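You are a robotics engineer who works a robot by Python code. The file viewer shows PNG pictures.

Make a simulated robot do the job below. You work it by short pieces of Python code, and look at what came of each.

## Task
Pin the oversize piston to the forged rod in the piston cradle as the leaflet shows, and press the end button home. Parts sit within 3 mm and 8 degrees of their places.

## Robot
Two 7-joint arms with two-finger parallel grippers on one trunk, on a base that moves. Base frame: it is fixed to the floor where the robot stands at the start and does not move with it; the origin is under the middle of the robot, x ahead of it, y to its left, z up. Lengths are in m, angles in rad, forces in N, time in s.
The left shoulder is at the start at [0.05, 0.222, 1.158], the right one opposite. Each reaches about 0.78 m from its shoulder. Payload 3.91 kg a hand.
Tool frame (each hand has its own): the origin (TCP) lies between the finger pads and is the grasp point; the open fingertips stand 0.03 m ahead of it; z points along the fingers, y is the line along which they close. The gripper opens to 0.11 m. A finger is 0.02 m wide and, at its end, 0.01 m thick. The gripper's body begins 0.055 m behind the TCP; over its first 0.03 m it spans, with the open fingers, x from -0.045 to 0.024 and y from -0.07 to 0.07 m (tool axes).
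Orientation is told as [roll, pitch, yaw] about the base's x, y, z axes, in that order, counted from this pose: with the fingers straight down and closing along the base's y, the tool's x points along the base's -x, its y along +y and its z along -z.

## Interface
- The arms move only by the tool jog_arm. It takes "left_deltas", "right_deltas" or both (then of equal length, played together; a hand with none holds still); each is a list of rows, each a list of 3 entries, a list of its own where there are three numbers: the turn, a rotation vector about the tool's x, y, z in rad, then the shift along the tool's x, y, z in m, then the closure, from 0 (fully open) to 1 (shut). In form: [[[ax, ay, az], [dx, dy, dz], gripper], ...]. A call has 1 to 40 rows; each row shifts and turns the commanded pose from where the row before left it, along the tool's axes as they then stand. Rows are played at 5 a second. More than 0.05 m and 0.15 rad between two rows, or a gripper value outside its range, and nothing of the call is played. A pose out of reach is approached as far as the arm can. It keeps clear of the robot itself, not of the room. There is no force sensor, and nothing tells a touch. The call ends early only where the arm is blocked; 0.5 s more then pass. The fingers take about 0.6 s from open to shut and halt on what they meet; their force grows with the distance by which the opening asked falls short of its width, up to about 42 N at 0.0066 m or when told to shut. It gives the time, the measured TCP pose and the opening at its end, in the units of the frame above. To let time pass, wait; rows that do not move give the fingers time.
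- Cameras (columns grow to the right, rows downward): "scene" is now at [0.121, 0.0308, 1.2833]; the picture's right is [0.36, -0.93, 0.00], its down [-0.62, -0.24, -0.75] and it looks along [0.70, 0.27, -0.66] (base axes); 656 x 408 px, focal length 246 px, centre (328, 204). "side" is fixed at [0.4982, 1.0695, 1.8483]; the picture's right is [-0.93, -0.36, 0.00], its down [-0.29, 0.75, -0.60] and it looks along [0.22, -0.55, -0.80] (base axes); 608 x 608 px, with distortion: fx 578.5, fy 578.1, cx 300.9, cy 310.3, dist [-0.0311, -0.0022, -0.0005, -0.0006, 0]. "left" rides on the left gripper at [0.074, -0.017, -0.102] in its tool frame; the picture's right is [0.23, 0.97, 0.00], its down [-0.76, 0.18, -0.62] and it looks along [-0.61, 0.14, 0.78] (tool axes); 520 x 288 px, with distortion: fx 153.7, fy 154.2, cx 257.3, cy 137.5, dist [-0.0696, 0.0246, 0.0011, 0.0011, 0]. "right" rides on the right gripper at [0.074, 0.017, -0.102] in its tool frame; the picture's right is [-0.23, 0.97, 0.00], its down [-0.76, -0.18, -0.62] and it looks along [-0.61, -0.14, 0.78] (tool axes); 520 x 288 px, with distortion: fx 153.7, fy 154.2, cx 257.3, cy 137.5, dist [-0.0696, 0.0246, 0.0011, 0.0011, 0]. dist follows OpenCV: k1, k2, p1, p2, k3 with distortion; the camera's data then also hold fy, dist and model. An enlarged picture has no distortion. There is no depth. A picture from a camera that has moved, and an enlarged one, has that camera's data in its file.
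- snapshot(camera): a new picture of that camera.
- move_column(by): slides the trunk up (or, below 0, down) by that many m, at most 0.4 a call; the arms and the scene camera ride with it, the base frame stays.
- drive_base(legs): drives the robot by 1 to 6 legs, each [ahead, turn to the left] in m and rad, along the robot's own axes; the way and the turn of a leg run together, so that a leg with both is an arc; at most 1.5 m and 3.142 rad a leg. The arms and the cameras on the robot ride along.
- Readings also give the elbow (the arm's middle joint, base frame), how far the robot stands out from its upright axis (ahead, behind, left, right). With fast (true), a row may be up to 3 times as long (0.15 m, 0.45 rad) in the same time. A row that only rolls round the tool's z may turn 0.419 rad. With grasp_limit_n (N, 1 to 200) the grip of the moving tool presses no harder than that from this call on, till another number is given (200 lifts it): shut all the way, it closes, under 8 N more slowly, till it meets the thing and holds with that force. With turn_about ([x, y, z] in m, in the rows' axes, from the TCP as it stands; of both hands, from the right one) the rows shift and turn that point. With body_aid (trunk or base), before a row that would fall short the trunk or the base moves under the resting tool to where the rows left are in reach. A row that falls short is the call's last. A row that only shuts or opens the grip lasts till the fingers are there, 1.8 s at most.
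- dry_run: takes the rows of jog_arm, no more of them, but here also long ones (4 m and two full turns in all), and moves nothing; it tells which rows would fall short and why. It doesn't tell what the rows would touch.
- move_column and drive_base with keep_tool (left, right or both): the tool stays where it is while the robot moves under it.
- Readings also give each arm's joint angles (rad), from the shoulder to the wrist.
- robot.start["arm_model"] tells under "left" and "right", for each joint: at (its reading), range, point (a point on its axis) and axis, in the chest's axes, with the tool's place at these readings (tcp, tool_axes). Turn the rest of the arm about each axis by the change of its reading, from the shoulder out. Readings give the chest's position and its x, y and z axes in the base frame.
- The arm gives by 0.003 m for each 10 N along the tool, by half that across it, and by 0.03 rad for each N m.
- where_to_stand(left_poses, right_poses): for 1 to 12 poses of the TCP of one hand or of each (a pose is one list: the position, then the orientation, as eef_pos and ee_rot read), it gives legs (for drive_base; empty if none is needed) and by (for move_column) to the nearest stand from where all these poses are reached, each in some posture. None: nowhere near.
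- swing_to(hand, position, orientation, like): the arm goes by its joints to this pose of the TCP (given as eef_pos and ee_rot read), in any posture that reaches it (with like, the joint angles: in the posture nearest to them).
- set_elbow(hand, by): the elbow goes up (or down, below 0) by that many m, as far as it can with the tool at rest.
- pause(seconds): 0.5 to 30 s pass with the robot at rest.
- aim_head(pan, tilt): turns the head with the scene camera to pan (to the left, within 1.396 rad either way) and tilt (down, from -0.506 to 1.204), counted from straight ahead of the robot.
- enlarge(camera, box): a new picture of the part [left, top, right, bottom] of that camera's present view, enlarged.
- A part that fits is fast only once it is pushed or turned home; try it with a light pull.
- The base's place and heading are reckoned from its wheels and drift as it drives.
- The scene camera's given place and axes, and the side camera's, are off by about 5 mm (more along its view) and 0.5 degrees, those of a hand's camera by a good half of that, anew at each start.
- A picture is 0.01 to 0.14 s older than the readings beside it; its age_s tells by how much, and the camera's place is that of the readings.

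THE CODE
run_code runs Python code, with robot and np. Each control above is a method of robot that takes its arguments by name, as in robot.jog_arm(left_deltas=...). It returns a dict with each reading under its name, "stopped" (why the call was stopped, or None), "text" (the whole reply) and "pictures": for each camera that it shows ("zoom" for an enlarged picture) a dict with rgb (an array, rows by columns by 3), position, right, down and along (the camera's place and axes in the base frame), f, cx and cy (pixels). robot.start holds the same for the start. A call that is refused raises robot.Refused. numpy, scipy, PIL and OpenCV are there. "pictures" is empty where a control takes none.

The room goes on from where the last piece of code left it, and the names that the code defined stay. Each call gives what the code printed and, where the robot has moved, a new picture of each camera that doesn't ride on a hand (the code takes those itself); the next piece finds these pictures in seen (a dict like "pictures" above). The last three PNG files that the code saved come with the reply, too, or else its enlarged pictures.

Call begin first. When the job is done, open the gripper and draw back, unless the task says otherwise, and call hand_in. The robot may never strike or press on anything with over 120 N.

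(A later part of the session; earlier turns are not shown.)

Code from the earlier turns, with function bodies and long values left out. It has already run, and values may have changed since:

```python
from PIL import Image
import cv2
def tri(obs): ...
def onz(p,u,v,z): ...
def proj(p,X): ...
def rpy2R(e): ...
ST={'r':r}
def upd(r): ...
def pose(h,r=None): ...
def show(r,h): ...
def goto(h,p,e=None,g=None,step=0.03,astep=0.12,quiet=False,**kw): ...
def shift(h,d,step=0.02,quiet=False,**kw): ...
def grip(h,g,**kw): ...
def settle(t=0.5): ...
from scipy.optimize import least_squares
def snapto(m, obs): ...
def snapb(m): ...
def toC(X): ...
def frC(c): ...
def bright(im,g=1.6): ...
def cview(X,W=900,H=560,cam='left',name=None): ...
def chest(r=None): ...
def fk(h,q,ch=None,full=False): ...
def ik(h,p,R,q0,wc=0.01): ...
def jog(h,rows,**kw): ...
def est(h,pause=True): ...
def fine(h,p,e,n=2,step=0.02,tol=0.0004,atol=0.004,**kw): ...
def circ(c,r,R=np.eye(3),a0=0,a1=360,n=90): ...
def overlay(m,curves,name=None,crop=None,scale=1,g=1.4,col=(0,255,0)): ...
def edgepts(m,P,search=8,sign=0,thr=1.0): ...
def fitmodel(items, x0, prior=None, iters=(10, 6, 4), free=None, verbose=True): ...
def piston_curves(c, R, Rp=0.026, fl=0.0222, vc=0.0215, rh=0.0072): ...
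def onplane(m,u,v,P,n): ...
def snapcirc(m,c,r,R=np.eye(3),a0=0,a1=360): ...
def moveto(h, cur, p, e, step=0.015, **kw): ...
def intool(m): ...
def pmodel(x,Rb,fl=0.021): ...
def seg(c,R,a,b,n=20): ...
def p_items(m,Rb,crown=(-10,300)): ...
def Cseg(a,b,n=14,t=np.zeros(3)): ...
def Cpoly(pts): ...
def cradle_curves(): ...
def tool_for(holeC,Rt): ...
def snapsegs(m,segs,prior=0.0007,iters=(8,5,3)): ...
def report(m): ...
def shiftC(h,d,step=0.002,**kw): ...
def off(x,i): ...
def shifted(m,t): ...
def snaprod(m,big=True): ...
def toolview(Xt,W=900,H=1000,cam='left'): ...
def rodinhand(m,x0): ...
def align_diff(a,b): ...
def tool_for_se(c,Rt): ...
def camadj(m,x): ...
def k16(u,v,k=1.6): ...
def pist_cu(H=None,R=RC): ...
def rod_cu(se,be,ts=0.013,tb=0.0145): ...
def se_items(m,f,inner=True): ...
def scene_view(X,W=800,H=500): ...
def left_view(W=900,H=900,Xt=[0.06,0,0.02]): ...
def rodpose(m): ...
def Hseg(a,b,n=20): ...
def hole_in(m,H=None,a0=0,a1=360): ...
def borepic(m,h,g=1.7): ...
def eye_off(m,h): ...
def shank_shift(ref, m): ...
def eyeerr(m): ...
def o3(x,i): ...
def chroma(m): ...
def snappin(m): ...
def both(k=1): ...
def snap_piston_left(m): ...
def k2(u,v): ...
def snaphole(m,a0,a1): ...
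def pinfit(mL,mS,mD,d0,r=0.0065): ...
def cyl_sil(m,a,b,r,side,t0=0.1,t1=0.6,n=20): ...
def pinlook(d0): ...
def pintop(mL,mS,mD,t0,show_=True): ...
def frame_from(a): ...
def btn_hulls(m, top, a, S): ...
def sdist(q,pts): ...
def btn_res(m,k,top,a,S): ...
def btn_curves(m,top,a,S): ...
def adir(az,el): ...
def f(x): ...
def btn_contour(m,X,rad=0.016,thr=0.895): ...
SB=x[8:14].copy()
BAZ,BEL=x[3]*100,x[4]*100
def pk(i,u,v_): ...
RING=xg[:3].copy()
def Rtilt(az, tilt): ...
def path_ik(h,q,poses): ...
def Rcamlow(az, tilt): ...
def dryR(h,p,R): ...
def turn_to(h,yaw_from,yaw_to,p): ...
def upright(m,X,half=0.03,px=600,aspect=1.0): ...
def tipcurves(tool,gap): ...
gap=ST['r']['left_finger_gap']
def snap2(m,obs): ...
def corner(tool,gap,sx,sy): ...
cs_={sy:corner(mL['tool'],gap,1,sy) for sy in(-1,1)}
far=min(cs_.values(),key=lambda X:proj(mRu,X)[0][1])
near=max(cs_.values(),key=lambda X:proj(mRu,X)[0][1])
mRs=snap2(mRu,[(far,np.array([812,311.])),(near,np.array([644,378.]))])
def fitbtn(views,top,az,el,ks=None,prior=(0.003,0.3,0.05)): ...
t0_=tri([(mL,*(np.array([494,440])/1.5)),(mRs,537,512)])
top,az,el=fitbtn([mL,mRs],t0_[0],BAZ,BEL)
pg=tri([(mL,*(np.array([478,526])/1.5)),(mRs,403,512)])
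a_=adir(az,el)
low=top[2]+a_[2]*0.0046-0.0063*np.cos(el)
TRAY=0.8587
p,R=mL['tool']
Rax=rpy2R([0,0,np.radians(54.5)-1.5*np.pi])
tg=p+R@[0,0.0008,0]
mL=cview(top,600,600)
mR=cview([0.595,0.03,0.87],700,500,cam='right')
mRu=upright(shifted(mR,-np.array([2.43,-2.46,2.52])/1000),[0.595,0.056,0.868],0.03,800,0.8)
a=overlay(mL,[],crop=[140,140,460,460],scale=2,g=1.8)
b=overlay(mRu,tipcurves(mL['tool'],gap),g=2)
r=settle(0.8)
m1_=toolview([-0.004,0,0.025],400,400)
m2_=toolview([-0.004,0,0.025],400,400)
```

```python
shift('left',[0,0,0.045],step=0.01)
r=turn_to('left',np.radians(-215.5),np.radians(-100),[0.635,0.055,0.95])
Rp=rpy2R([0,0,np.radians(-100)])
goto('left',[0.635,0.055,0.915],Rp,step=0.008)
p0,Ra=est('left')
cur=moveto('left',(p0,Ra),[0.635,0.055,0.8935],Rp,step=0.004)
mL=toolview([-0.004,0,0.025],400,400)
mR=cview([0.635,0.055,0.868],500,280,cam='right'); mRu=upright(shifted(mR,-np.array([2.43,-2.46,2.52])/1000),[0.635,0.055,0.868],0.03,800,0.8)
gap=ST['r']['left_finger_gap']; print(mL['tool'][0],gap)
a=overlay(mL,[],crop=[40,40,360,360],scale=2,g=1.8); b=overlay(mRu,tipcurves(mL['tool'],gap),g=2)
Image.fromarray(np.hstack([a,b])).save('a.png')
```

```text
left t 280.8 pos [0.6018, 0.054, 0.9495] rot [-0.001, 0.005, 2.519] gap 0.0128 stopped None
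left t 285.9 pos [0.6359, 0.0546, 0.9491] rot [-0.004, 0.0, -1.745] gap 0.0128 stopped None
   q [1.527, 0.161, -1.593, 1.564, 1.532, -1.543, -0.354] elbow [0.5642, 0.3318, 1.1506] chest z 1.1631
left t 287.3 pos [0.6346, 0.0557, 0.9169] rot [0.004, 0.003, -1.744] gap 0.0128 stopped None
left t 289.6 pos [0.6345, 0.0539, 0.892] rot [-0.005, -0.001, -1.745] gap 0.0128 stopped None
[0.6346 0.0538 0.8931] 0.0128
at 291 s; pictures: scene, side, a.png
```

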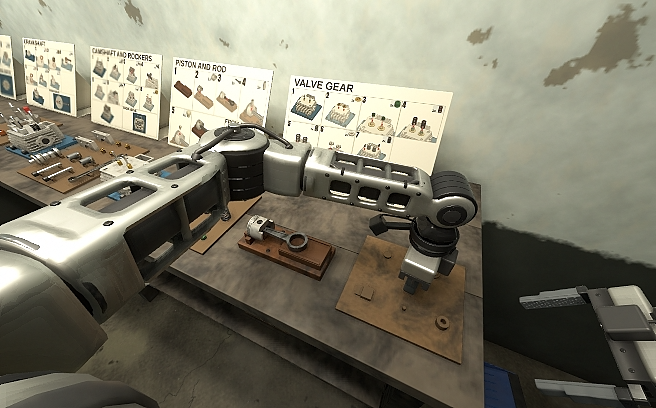

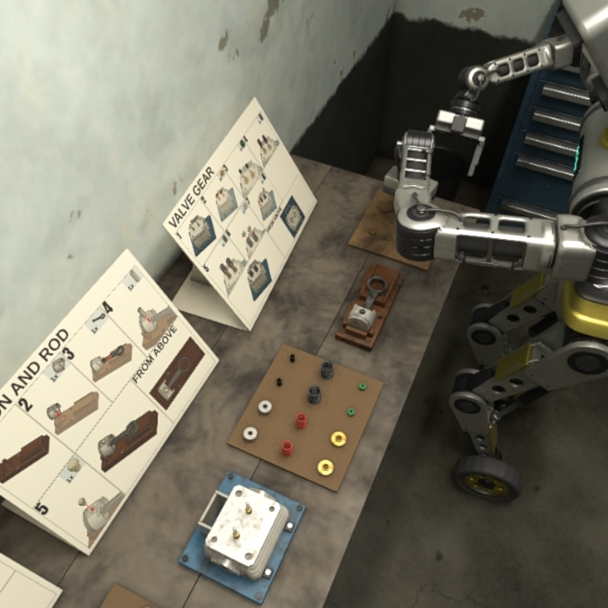

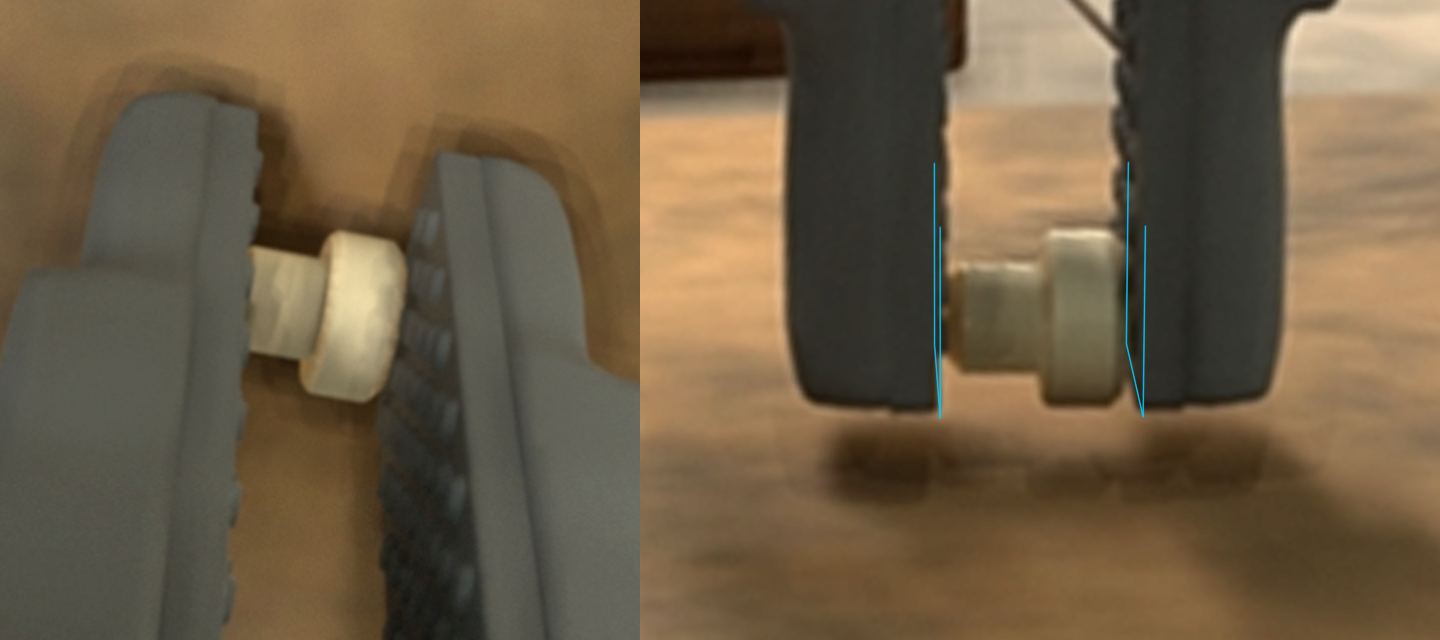

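```python
shift('left',[0,0,-0.0038],step=0.001)
settle()
def rview(X,half=0.03,px=800,asp=0.8,W=500,H=280):
    m=cview(X,W,H,cam='right'); return upright(shifted(m,-np.array([2.43,-2.46,2.52])/1000),X,half,px,asp)
v1=rview([0.635,0.055,0.868],0.025,530)
grip('left',0.845); settle(1.0)
v2=rview([0.635,0.055,0.868],0.025,530)
grip('left',0.78); settle(0.5)
shift('left',[0,0,0.03],step=0.005); settle(1.0)
v3=rview([0.635,0.055,0.868],0.025,530)
Image.fromarray(np.hstack([overlay(v,[],g=2) for v in (v1,v2,v3)])).save('a.png')
mL=cview([0.635,0.055,0.865],600,600,name='b.png')
```

```text
left t 291.7 pos [0.6357, 0.0547, 0.8896] rot [-0.005, 0.001, -1.745] gap 0.0128 stopped None
left t 293.6 pos [0.6355, 0.0546, 0.8897] rot [-0.003, -0.001, -1.745] gap 0.0189 stopped None
left t 295.7 pos [0.6355, 0.0546, 0.8897] rot [-0.003, -0.001, -1.745] gap 0.0245 stopped None
left t 298.0 pos [0.6339, 0.0543, 0.9203] rot [-0.005, 0.001, -1.745] gap 0.0245 stopped None
at 300 s; pictures: scene, side, a.png, b.png
```

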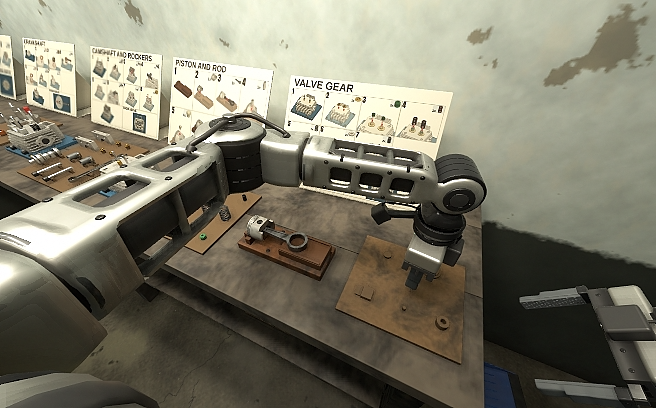

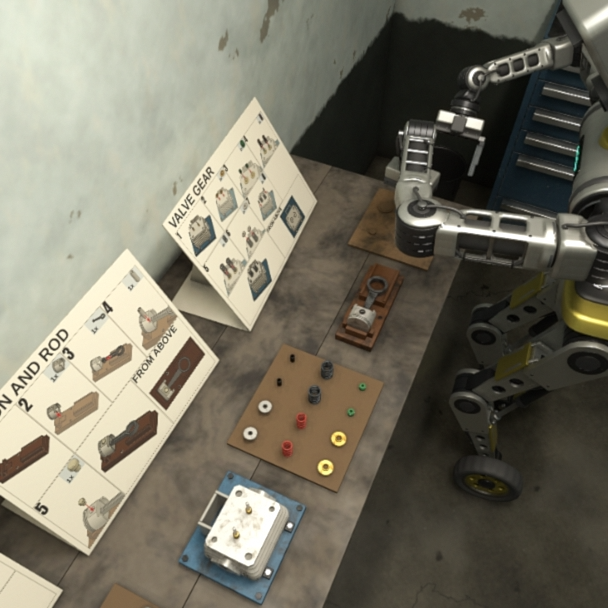

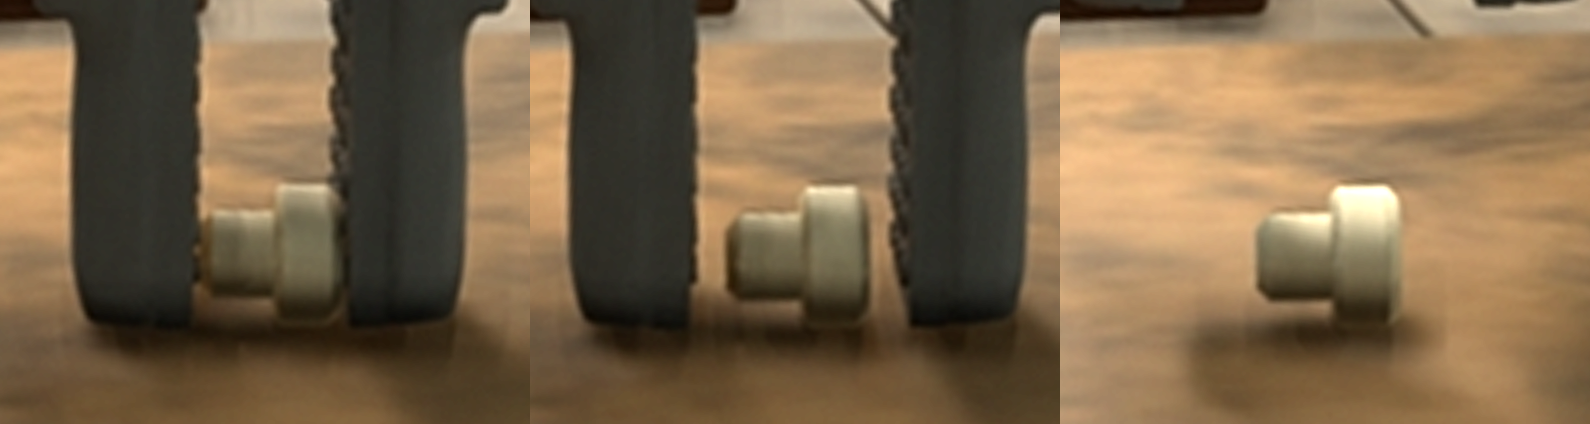

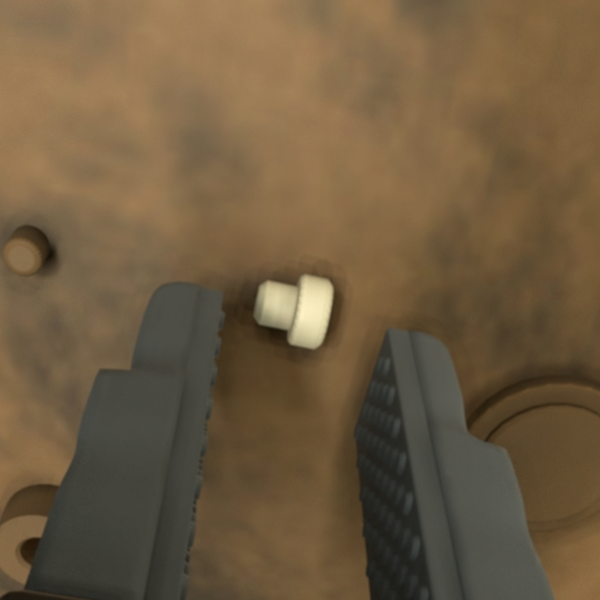

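```python
SB=np.array([0.0065,0.006,0.00405,0.013,0.0009,0.0012])
p,R=pose('left')
shift('left',R@[-0.003,0.0095,0]+[0,0,-0.0175],step=0.004)
v1=rview([0.635,0.055,0.868],0.025,750); mL=cview([0.635,0.055,0.865],400,400)
Image.fromarray(np.hstack([overlay(v1,[],g=2),overlay(mL,[],g=1.6,scale=1.5)])).save('a.png')
```

```text
left t 301.6 pos [0.6454, 0.0502, 0.9006] rot [-0.005, 0.001, -1.745] gap 0.0245 stopped None
at 303 s; pictures: scene, side, a.png
```

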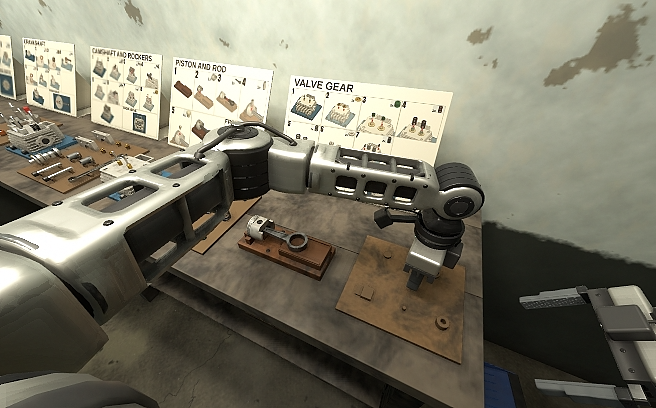

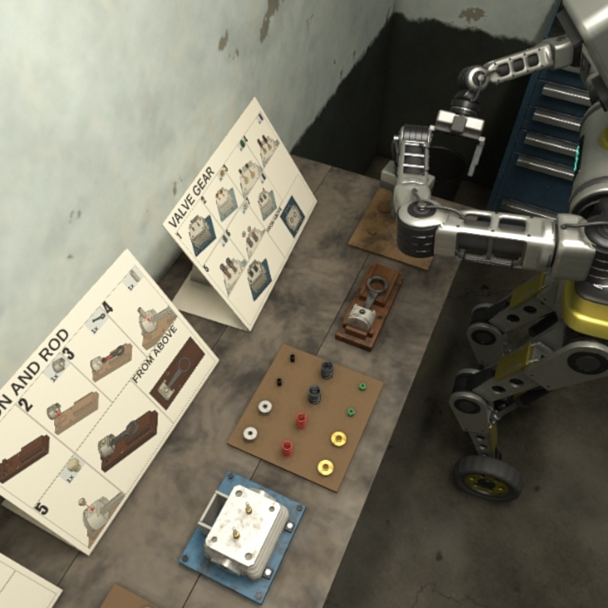

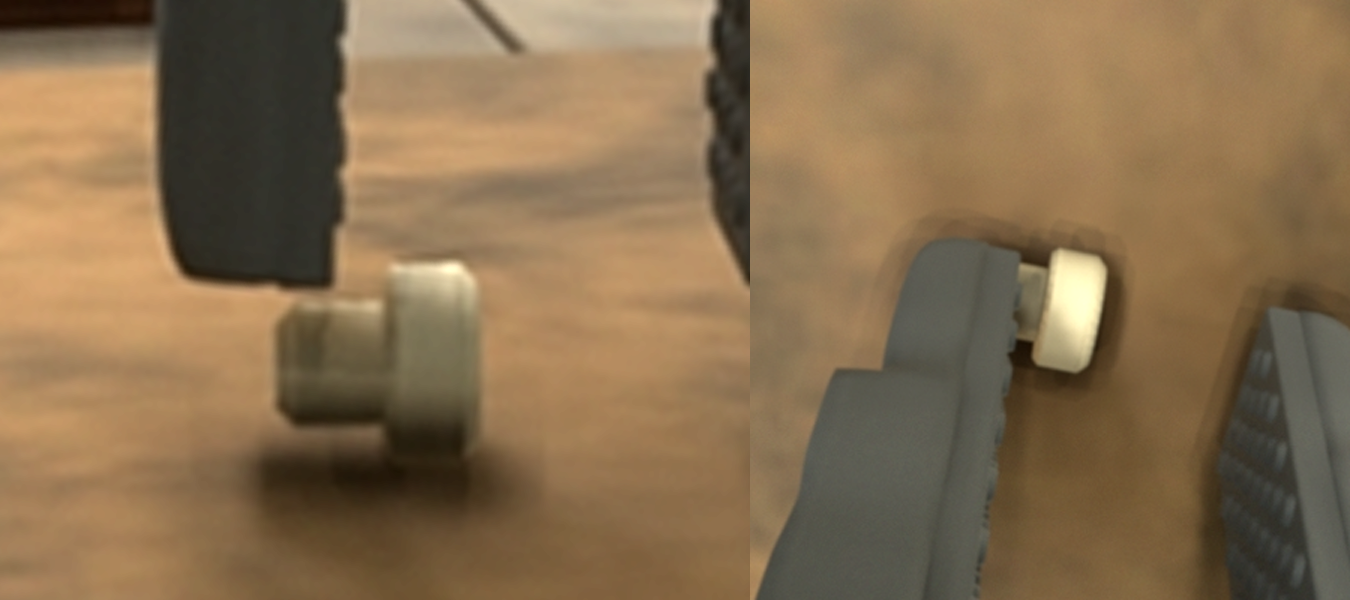

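```python
shift('left',[0,0,-0.0045],step=0.001)
v1=rview([0.635,0.055,0.868],0.025,700)
p,R=pose('left')
shift('left',R@[0,-0.002,0]+[0,0,0.008],step=0.002)
shift('left',[0,0,0.02],step=0.005); settle(1.5)
v2=rview([0.635,0.055,0.868],0.025,700)
Image.fromarray(np.hstack([overlay(v,[],g=2) for v in (v1,v2)])).save('a.png')
mL=cview([0.635,0.055,0.865],600,600,name='b.png')
```

```text
left t 303.9 pos [0.6451, 0.049, 0.8983] rot [-0.005, -0.001, -1.745] gap 0.0245 stopped None
left t 305.7 pos [0.6429, 0.0508, 0.9053] rot [-0.003, 0.001, -1.745] gap 0.0241 stopped None
left t 307.0 pos [0.6405, 0.05, 0.9252] rot [-0.003, 0.001, -1.745] gap 0.0241 stopped None
at 310 s; pictures: scene, side, a.png, b.png
```

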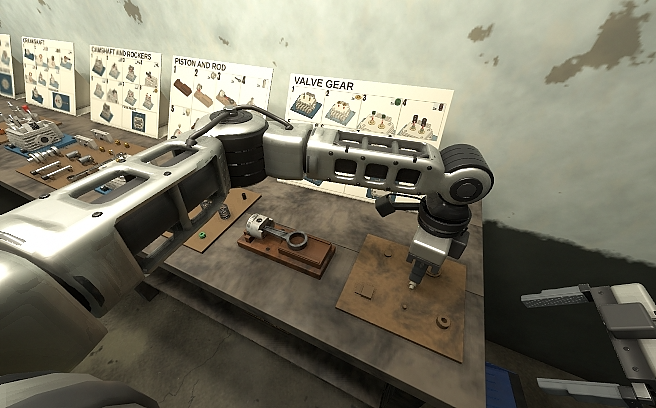

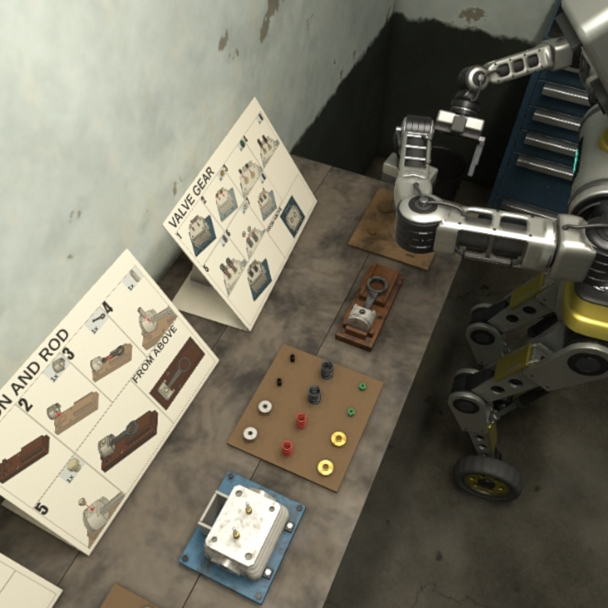

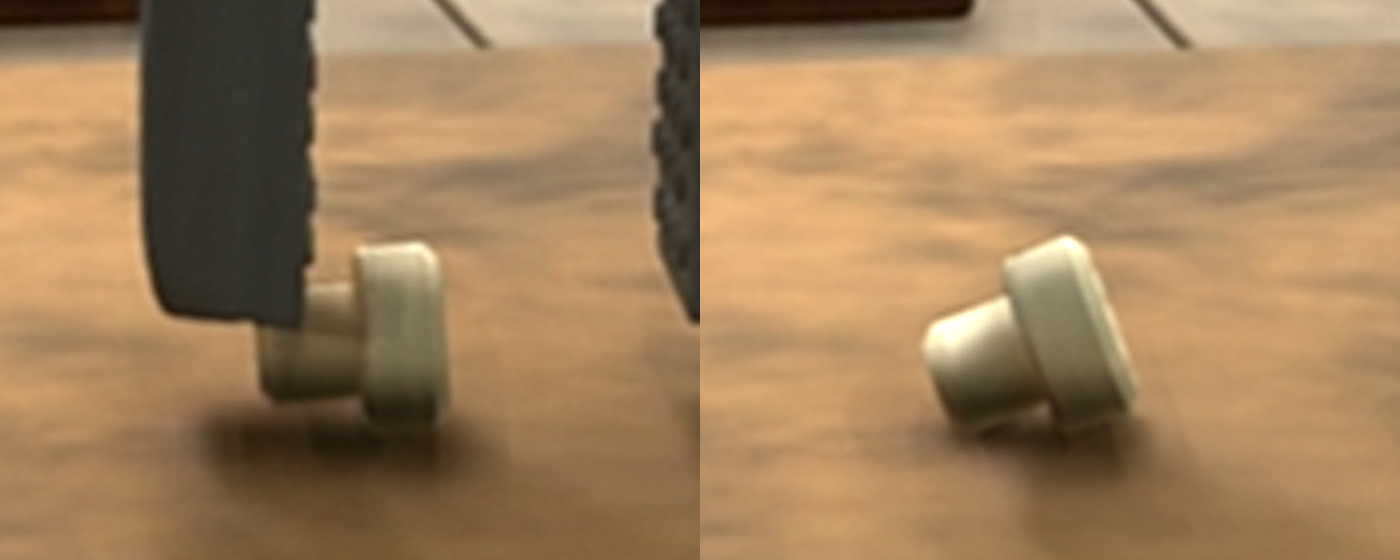

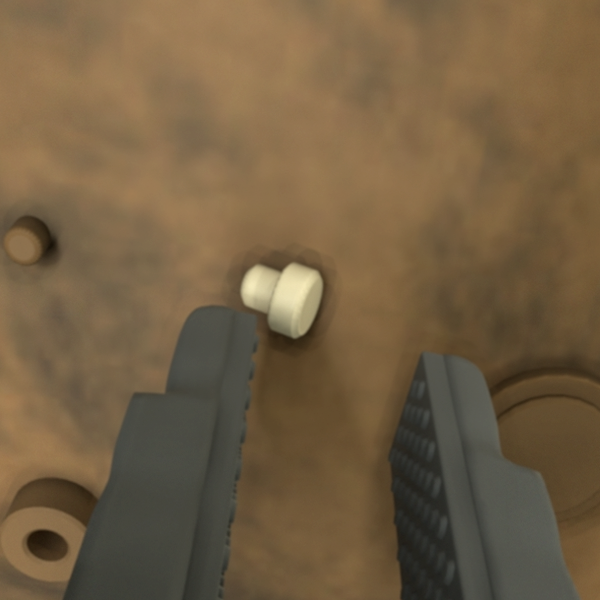

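```python
k=btn_contour(mL,[0.635,0.055,0.865]); cen=onz(mL,*k.mean(0),0.8655)
top,az,el=fitbtn([mL],cen-adir(np.radians(170),-0.42)*0.005,np.radians(170),-0.42,ks=[k],prior=(0.0005,0.3,0.02))
top=onz(mL,*proj(mL,top)[0],TRAY+0.0082)
shift('left',[0,0,0.03])
yawP=az-2*np.pi
turn_to('left',np.radians(-100),yawP,[0.64,0.052,0.955])
Rk=rpy2R([0,0,yawP]); print(Rk[:,0],adir(az,0))
def pick_tcp(top,az,el,Rk,ztip):
    P=top+adir(az,el)*0.0055
    t=P+Rk[:,0]*0.0098+Rk[:,1]*0.0003; t[2]=TRAY+0.0294+ztip; return t
goto('left',pick_tcp(top,az,el,Rk,0.04),Rk,step=0.008)
p0,Ra=est('left'); cur=moveto('left',(p0,Ra),pick_tcp(top,az,el,Rk,0.019),Rk,step=0.005)
mL=cview(top,500,500); mRu=rview([0.64,0.055,0.872],0.035,900,0.8,600,400); gap=ST['r']['left_finger_gap']
for sx in(-1,1):
    for sy in(-1,1): print(sx,sy,proj(mRu,corner(mL['tool'],gap,sx,sy))[0])
a_=adir(az,el)
a=overlay(mL,btn_curves(mL,top,a_,SB),crop=[70,70,430,430],scale=2,g=1.5); b=overlay(mRu,btn_curves(mRu,top,a_,SB)+tipcurves(mL['tool'],gap),g=2)
Image.fromarray(np.hstack([b,a])).save('a.png')
```

```text
button top [637.44  49.33 862.1 ] az,el [170.7 -20.7] med 0.41
left t 310.4 pos [0.6419, 0.0493, 0.9547] rot [-0.003, -0.001, -1.745] gap 0.0241 stopped None
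left t 314.5 pos [0.6398, 0.0524, 0.9551] rot [0.004, -0.002, 2.978] gap 0.0241 stopped None
   q [1.525, 0.154, -1.588, 1.546, 1.527, -1.543, -1.923] elbow [0.565, 0.3325, 1.1532] chest z 1.1666
[ 0.9867 -0.1624  0.    ] [-0.9867  0.1624  0.    ]
left t 315.7 pos [0.6412, 0.0503, 0.9268] rot [-0.003, 0.007, 2.979] gap 0.0241 stopped None
left t 317.3 pos [0.643, 0.05, 0.9091] rot [0.005, -0.002, 2.98] gap 0.0241 stopped None
-1 -1 [371.1807 243.6321]
-1 1 [390.614  324.7418]
1 -1 [617.4924 240.1061]
1 1 [656.3421 320.5847]
at 318 s; pictures: scene, side, a.png
```

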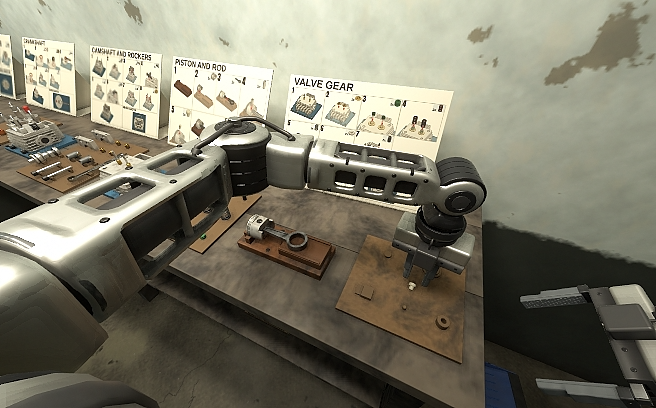

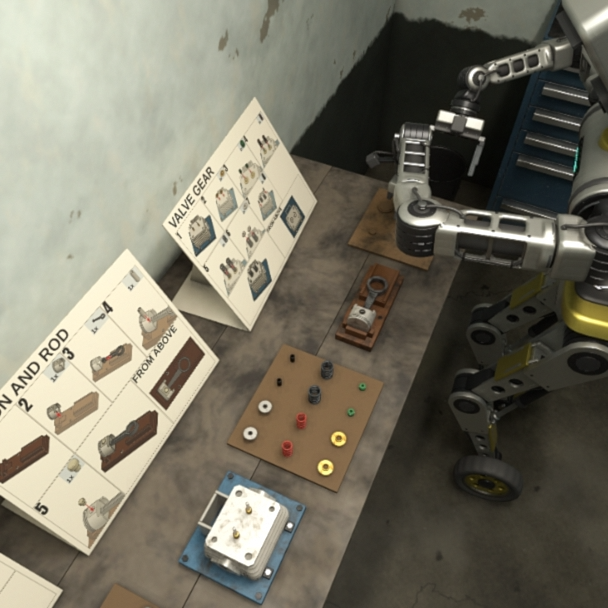

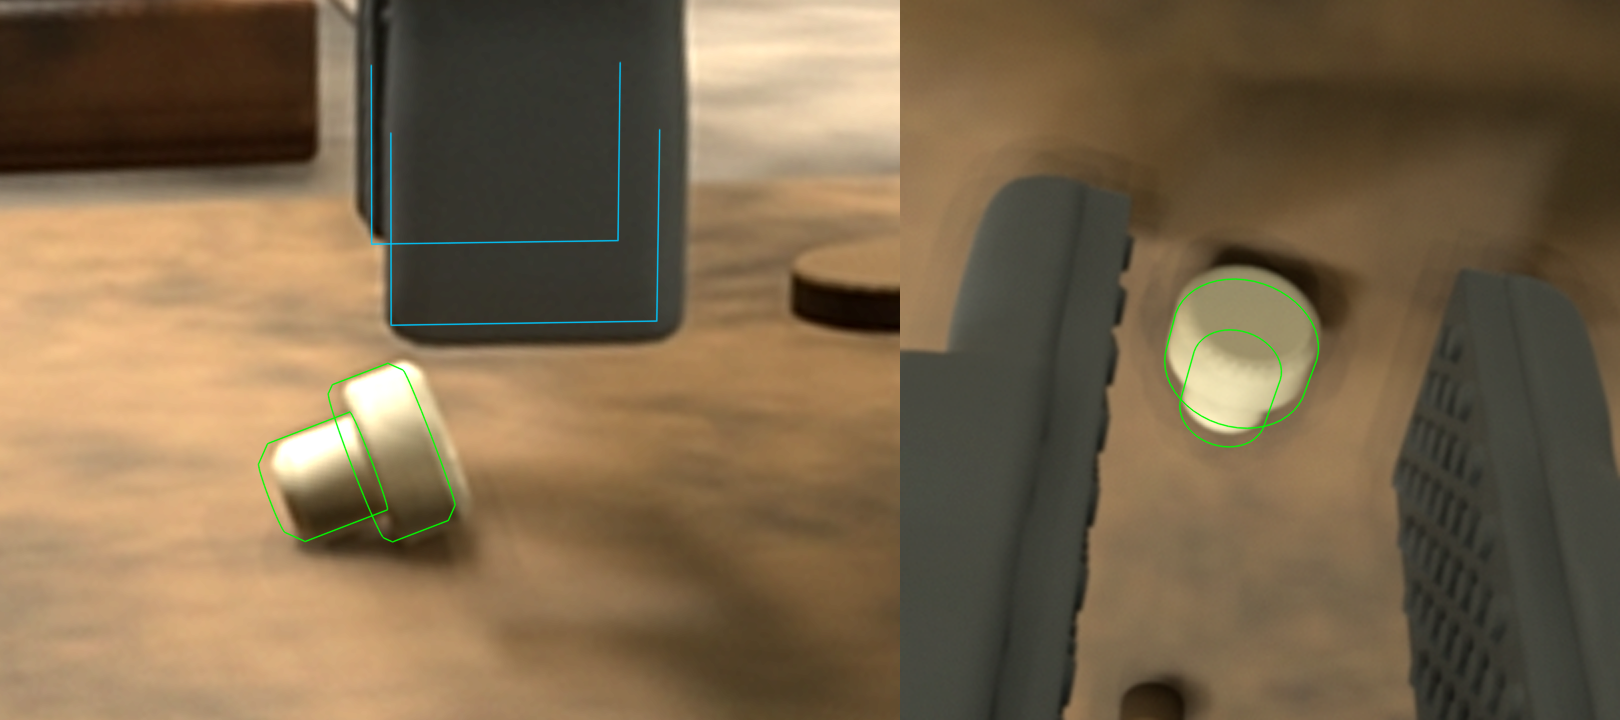

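```python
mRs=snap2(mRu,[(corner(mL['tool'],gap,-1,-1),np.array([372,238.]))])
kR=btn_contour(mRs,top+a_*0.005,rad=0.012)
kR=kR[kR[:,1]<500]
top,az,el=fitbtn([mL,mRs],top+Rk[:,0]*0.001,az,-0.40,ks=[btn_contour(mL,top+a_*0.005),kR]); a_=adir(az,el)
low=top[2]+a_[2]*0.0055-0.0065*np.cos(el); print('tray by button',low)
tg=pick_tcp(top,az,el,Rk,0.0022); tg[2]+=low-TRAY
print('move',(tg-mL['tool'][0])*1000)
shift('left',tg-mL['tool'][0],step=0.003)
mL=cview(top,500,500); mRu=rview([0.64,0.055,0.868],0.03,900,0.8,600,400)
t2,az2,el2=fitbtn([mL],top,az,el,prior=(0.0003,0.1,0.01)); p,R=mL['tool']; print('tool frame top',R.T@(t2-p)*1000)
a=overlay(mL,btn_curves(mL,t2,adir(az2,el2),SB),crop=[70,70,430,430],scale=2,g=1.8); b=overlay(mRu,btn_curves(mRu,top,a_,SB)+tipcurves(mL['tool'],gap),g=2)
Image.fromarray(np.hstack([b,a])).save('a.png')
```

```text
cam shift [-0.09 -0.09 -0.43] res [-0.  0.]
button top [638.63  51.54 866.33] az,el [172.8 -20.3] med 16.52
tray by button 0.858321045537676
move [ -0.3393   0.3193 -18.8749]
left t 320.0 pos [0.6428, 0.0505, 0.8894] rot [0.003, -0.003, 2.982] gap 0.0241 stopped None
button top [638.5   55.44 866.52] az,el [115.    3.7] med 25.95
tool frame top [-4.7824 -4.1188 22.8812]
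at 321 s; pictures: scene, side, a.png
```

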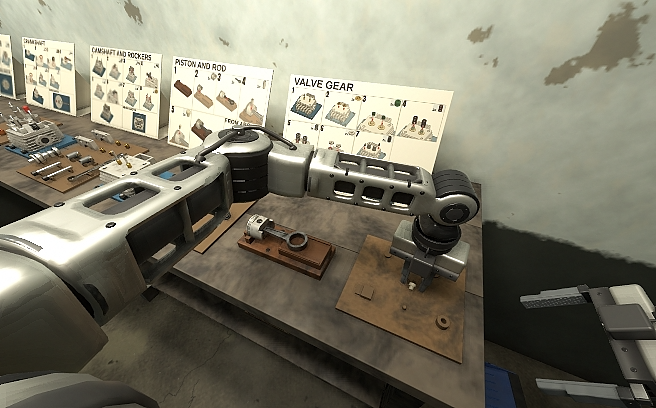

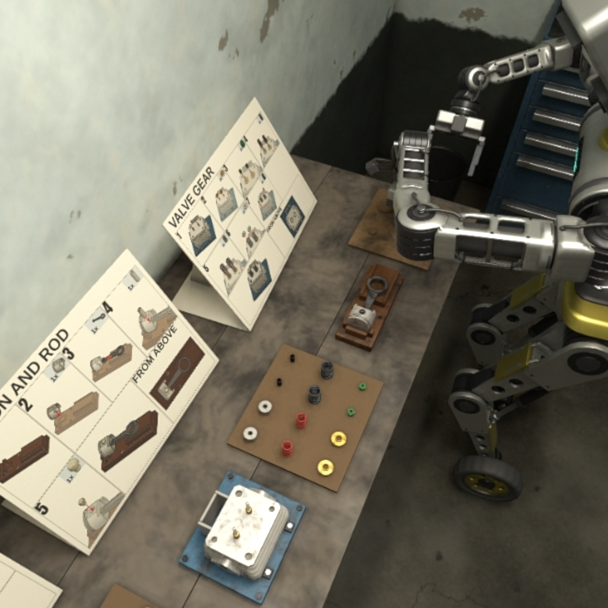

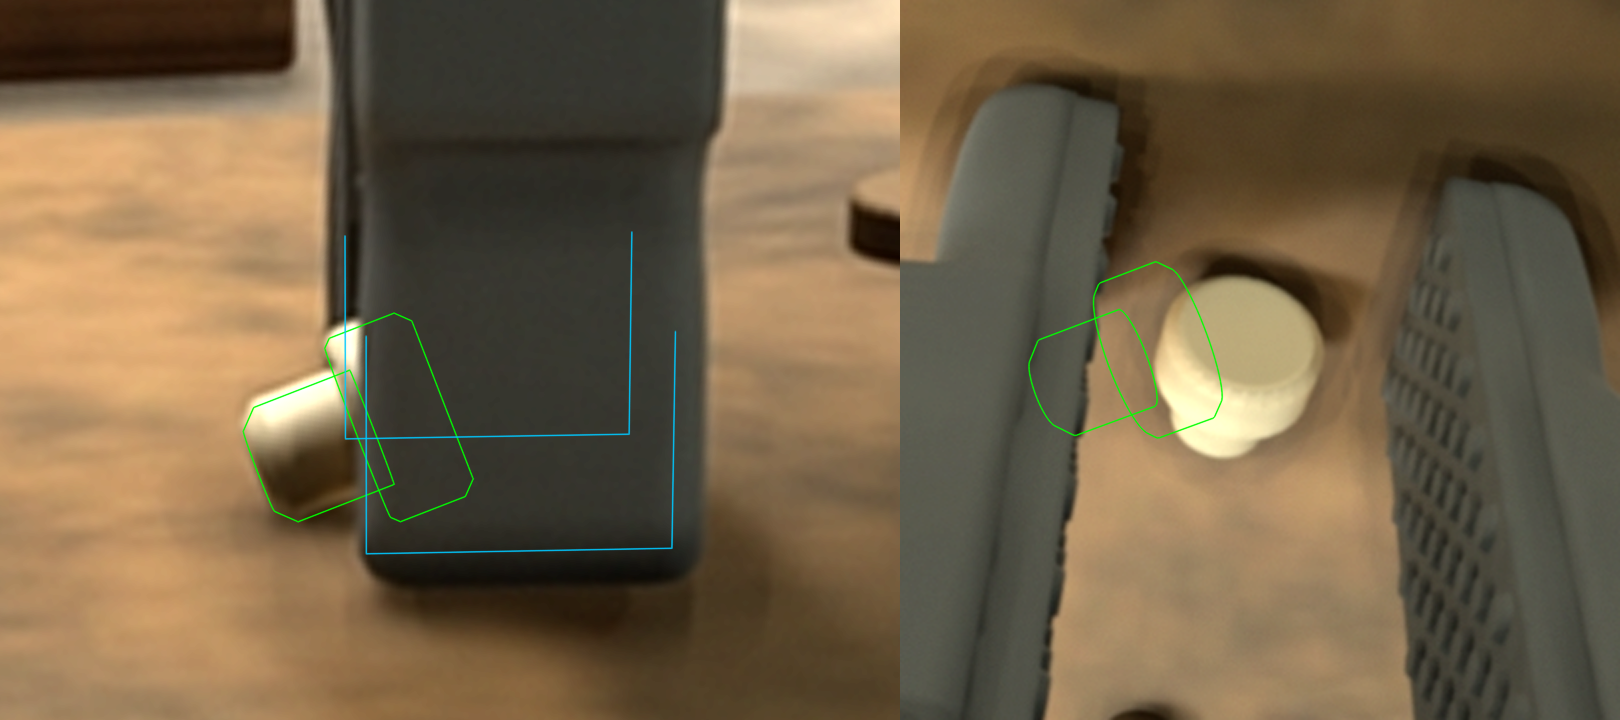

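```python
def btn_contour(m,X,rad=0.014,thr=0.895):
    c=proj(m,X)[0]; w=int(m['f']*rad/((np.array(X)-m['position'])@m['along']))
    im=cv2.GaussianBlur(m['rgb'].astype(np.float32),(0,0),0.6); x0,y0=max(int(c[0])-w,0),max(int(c[1])-w,0)
    sub=im[y0:int(c[1])+w,x0:int(c[0])+w]; g=sub[...,1]/(sub[...,0]+0.5); bg=sub[...,2]/(sub[...,1]+0.5)
    up=lambda a:cv2.resize(a,None,fx=3,fy=3,interpolation=cv2.INTER_LINEAR)
    mask=((up(g)>thr)&(up(bg)<0.87)&(up(sub[...,1])>62)).astype(np.uint8); mask=cv2.morphologyEx(mask,cv2.MORPH_OPEN,np.ones((9,9),np.uint8))
    cs,_=cv2.findContours(mask,cv2.RETR_EXTERNAL,cv2.CHAIN_APPROX_NONE); k=max(cs,key=cv2.contourArea)[::6,0,:].astype(float)
    return (k+0.5)/3-0.5+[x0,y0]
t2,az2,el2=fitbtn([mL],top,az,el,prior=(0.0003,0.1,0.01)); p,R=mL['tool']; print('tool frame top',R.T@(t2-p)*1000,R.T@adir(az2,el2))
shift('left',R@[0.0005,0,0],step=0.001)
grip('left',1.0,grasp_limit_n=6); r=settle(0.8); show(r,'left')
grip('left',1.0,grasp_limit_n=14); settle(0.5)
shift('left',[0,0,0.02],step=0.003)
mL=toolview([-0.006,0,0.025],500,500); mRu=rview([0.64,0.055,0.886],0.03,900,0.8,600,400); gap=ST['r']['left_finger_gap']; print(gap)
a=overlay(mL,[],crop=[70,70,430,430],scale=2,g=1.8); b=overlay(mRu,tipcurves(mL['tool'],gap),g=2)
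Image.fromarray(np.hstack([b,a])).save('a.png')
```

```text
button top [635.55  51.35 861.4 ] az,el [170.8 -20.1] med 1.17
tool frame top [-7.0152  0.3754 28.0237] [-0.9376  0.0013  0.3478]
left t 321.4 pos [0.6435, 0.0501, 0.887] rot [0.003, -0.003, 2.979] gap 0.0241 stopped None
left t 322.6 pos [0.6436, 0.0501, 0.887] rot [0.003, -0.003, 2.979] gap 0.0116 stopped None
left t 323.4 pos [0.6436, 0.0501, 0.887] rot [0.003, -0.003, 2.979] gap 0.0115 stopped None
left t 323.9 pos [0.6436, 0.0501, 0.887] rot [0.003, -0.003, 2.979] gap 0.0118 stopped None
left t 326.3 pos [0.6423, 0.0508, 0.9093] rot [0.003, -0.001, 2.979] gap 0.0118 stopped None
0.0118
at 327 s; pictures: scene, side, a.png
```

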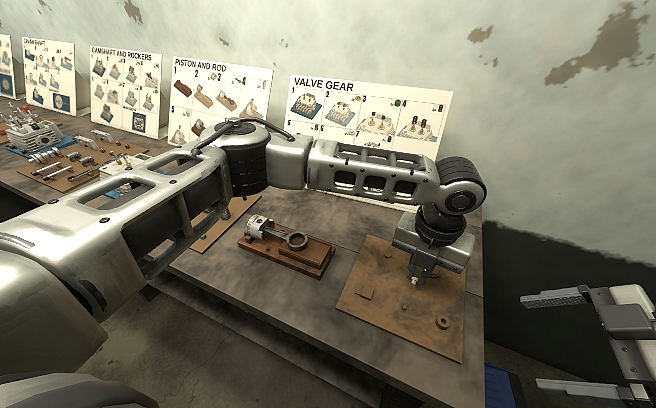

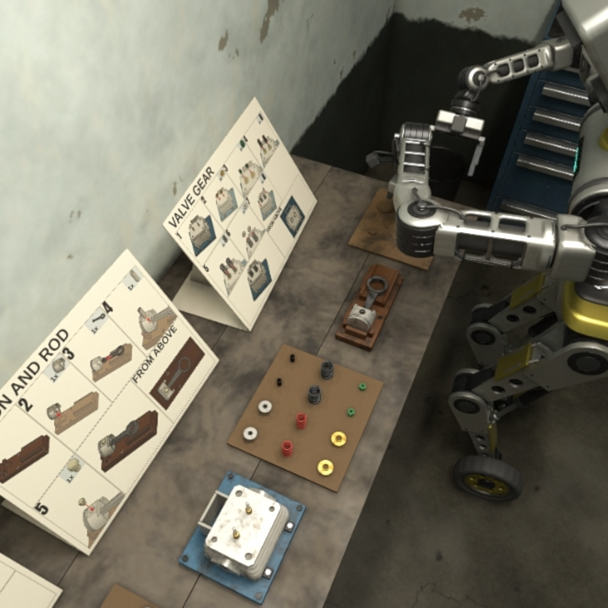

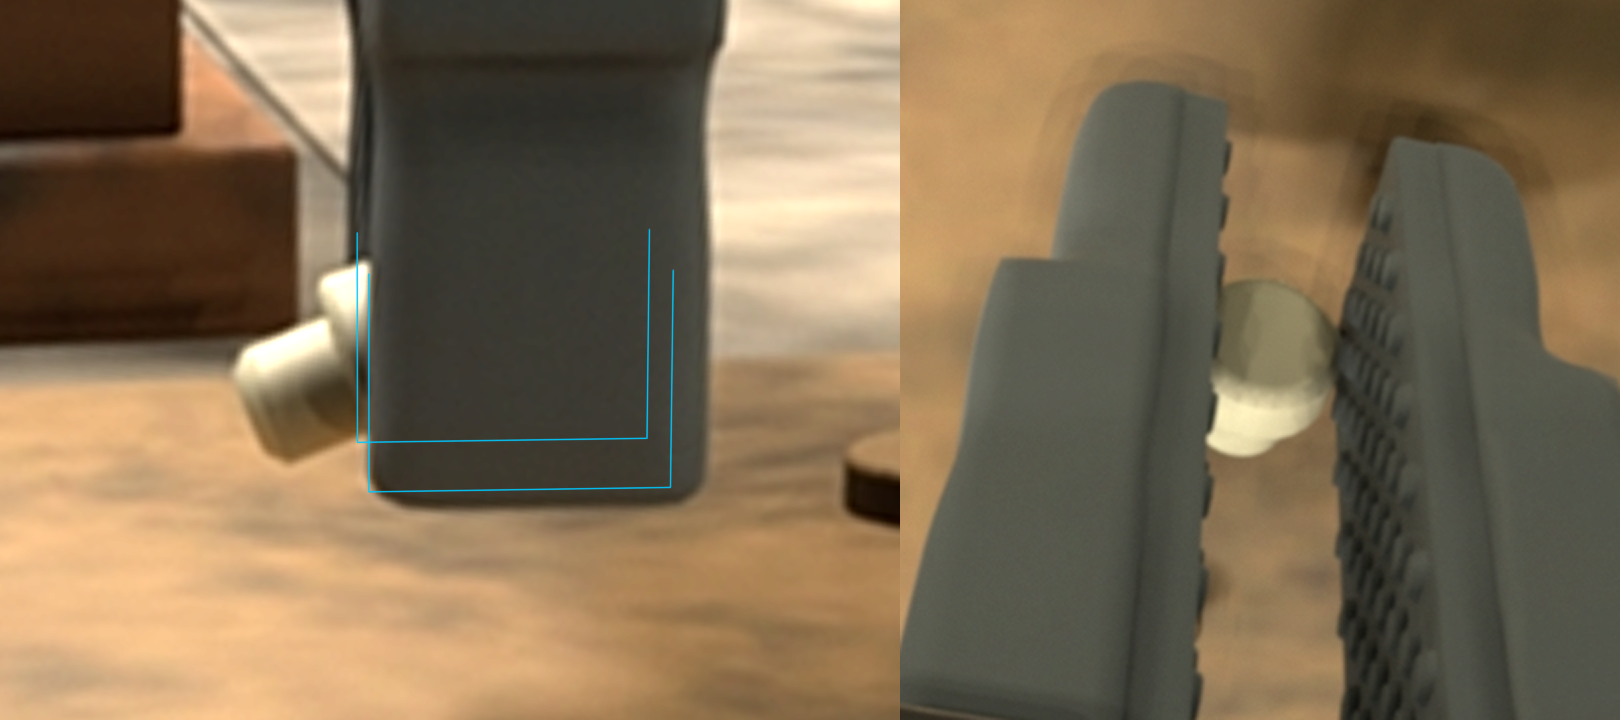

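```python
p,R=mL['tool']
mRs=snap2(mRu,[(corner(mL['tool'],gap,-1,1),np.array([369,483.]))])
P0=p+R@[0,-0.0003,0]
tipT=R.T@(onplane(mRs,251,416,P0,R[:,1])-p)
e1=onplane(mRs,245,347,P0,R[:,1]);e2=onplane(mRs,330,318,P0,R[:,1]);e3=onplane(mRs,290,463,P0,R[:,1]);e4=onplane(mRs,365,436,P0,R[:,1])
aT=R.T@((e1-e2)+(e3-e4)); aT/=np.linalg.norm(aT); print('tip',tipT*1000,'axis',aT,np.degrees(np.arccos(aT[2])))
topT=tipT-aT*0.013; print('top',topT*1000,'corner C short of tip by',(tipT-[-0.0105,0,0.0294])@aT*1000)
overlay(intool(mL),btn_curves(intool(mL),topT,aT,SB),'a.png',crop=[150,150,350,350],scale=3,g=1.6)
AZ=np.radians(-45)
shift('left',[0,0,0.07],step=0.012)
r=goto('left',[0.59,0.02,0.985],Rtilt(AZ,0),step=0.015,astep=0.06); print(r['left_joint angles'],r['left_elbow'])
for t_ in (22,44,67):
    Rt_=Rtilt(AZ,np.radians(t_)); tg=RING+[0,0,0.085]-Rt_@tipT
    if not dryR('left',tg,Rt_): break
    r=goto('left',tg,Rt_,step=0.01,astep=0.04); print('   ',r['left_joint angles'],r['left_elbow'],r['chest position'][2])
```

```text
cam shift [-0.06 -0.12 -0.52] res [-0.  0.]
tip [-17.1692  -0.3     26.526 ] axis [-0.9454 -0.      0.326 ] 70.97562492083038
top [-4.8793 -0.3    22.2884] corner C short of tip by 5.368094465293472
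left t 328.8 pos [0.6451, 0.0515, 0.9802] rot [0.003, -0.003, 2.979] gap 0.0118 stopped None
left t 331.4 pos [0.5892, 0.0195, 0.9833] rot [-0.005, 0.001, 2.359] gap 0.0118 stopped None
[1.557, 0.065, -1.532, 1.648, 1.555, -1.613, -2.354] [0.5656, 0.3044, 1.1641]
every row is in reach
left t 333.8 pos [0.5873, -0.0113, 0.9842] rot [0.001, 0.386, 2.362] gap 0.0118 stopped None
    [1.525, 0.129, -1.55, 1.89, 1.211, -1.382, -2.15] [0.568, 0.327, 1.1539] 1.167
every row is in reach
left t 336.0 pos [0.5784, -0.0029, 0.9834] rot [0.0, 0.761, 2.355] gap 0.0118 stopped None
    [1.435, 0.279, -1.628, 2.178, 0.703, -1.251, -1.92] [0.5537, 0.3662, 1.1245] 1.167
every row is in reach
left t 338.5 pos [0.5681, 0.005, 0.9803] rot [0.0, 1.172, 2.354] gap 0.0118 stopped None
    [1.216, 0.407, -1.759, 2.318, -0.033, -1.178, -1.733] [0.528, 0.4063, 1.0668] 1.167
at 339 s; pictures: scene, side, a.png
```

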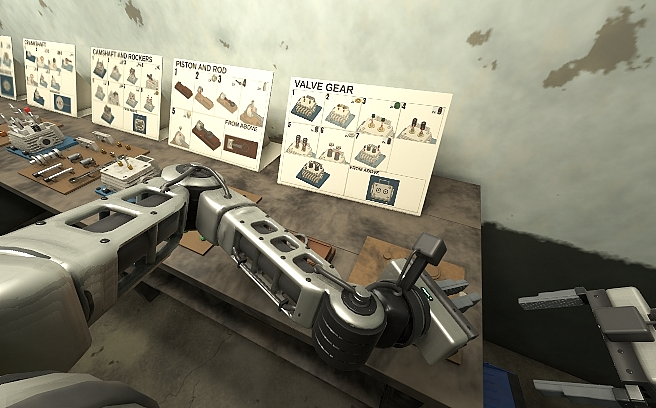

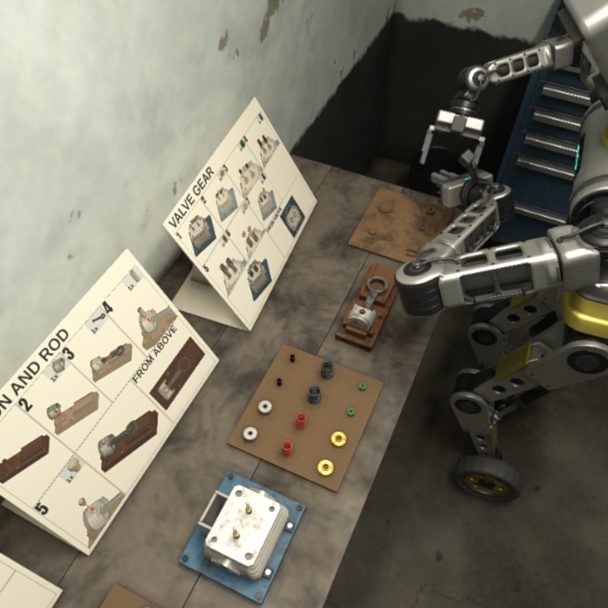

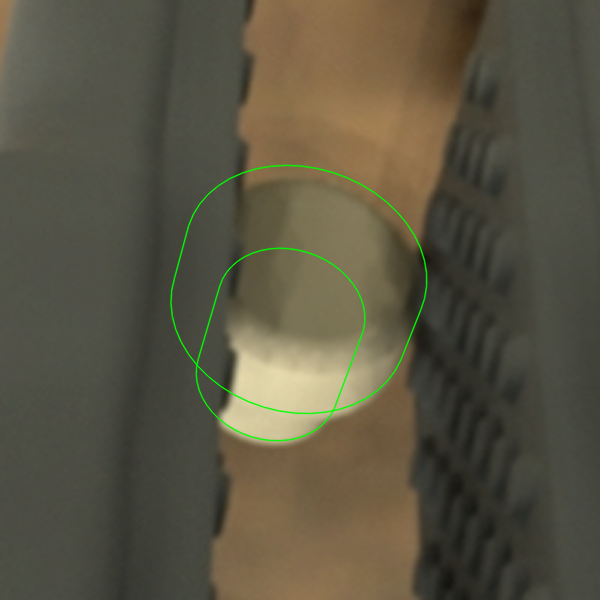

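```python
r=upd(robot.set_elbow(hand='left',by=0.04)); print(r['left_elbow'],r['left_joint angles'],r['stopped'])
Rf=Rtilt(AZ,np.radians(69))
if dryR('left',RING+[0,0,0.0]-Rf@tipT,Rf):
    r=goto('left',RING+[0,0,0.05]-Rf@tipT,Rf,step=0.007); print(r['left_elbow'])
    p0,Ra=est('left'); cur=moveto('left',(p0,Ra),RING+[0,0,0.022]-Rf@tipT,Rf,step=0.005); print(ST['r']['left_elbow'])
mL=cview(RING+[0,0,0.01],600,600); overlay(mL,[circ(RING,0.0045),circ(RING,0.0103)],'a.png',g=1.6,scale=1.3)
mW=rview(RING+[-0.04,0.03,0.02],0.11,1200,0.7,1100,700); overlay(mW,[circ(RING,0.0045)],'b.png',g=1.8)
```

```text
[0.5443, 0.3971, 1.1062] [1.374, 0.367, -1.895, 2.316, -0.038, -1.182, -1.562] None
every row is in reach
left t 341.0 pos [0.5709, 0.0085, 0.9409] rot [-0.009, 1.211, 2.348] gap 0.0118 stopped None
[0.5386, 0.3999, 1.0724]
left t 343.0 pos [0.5692, 0.0066, 0.915] rot [0.003, 1.2, 2.357] gap 0.0118 stopped None
[0.5345, 0.3976, 1.0551]
at 344 s; pictures: scene, side, a.png, b.png
```

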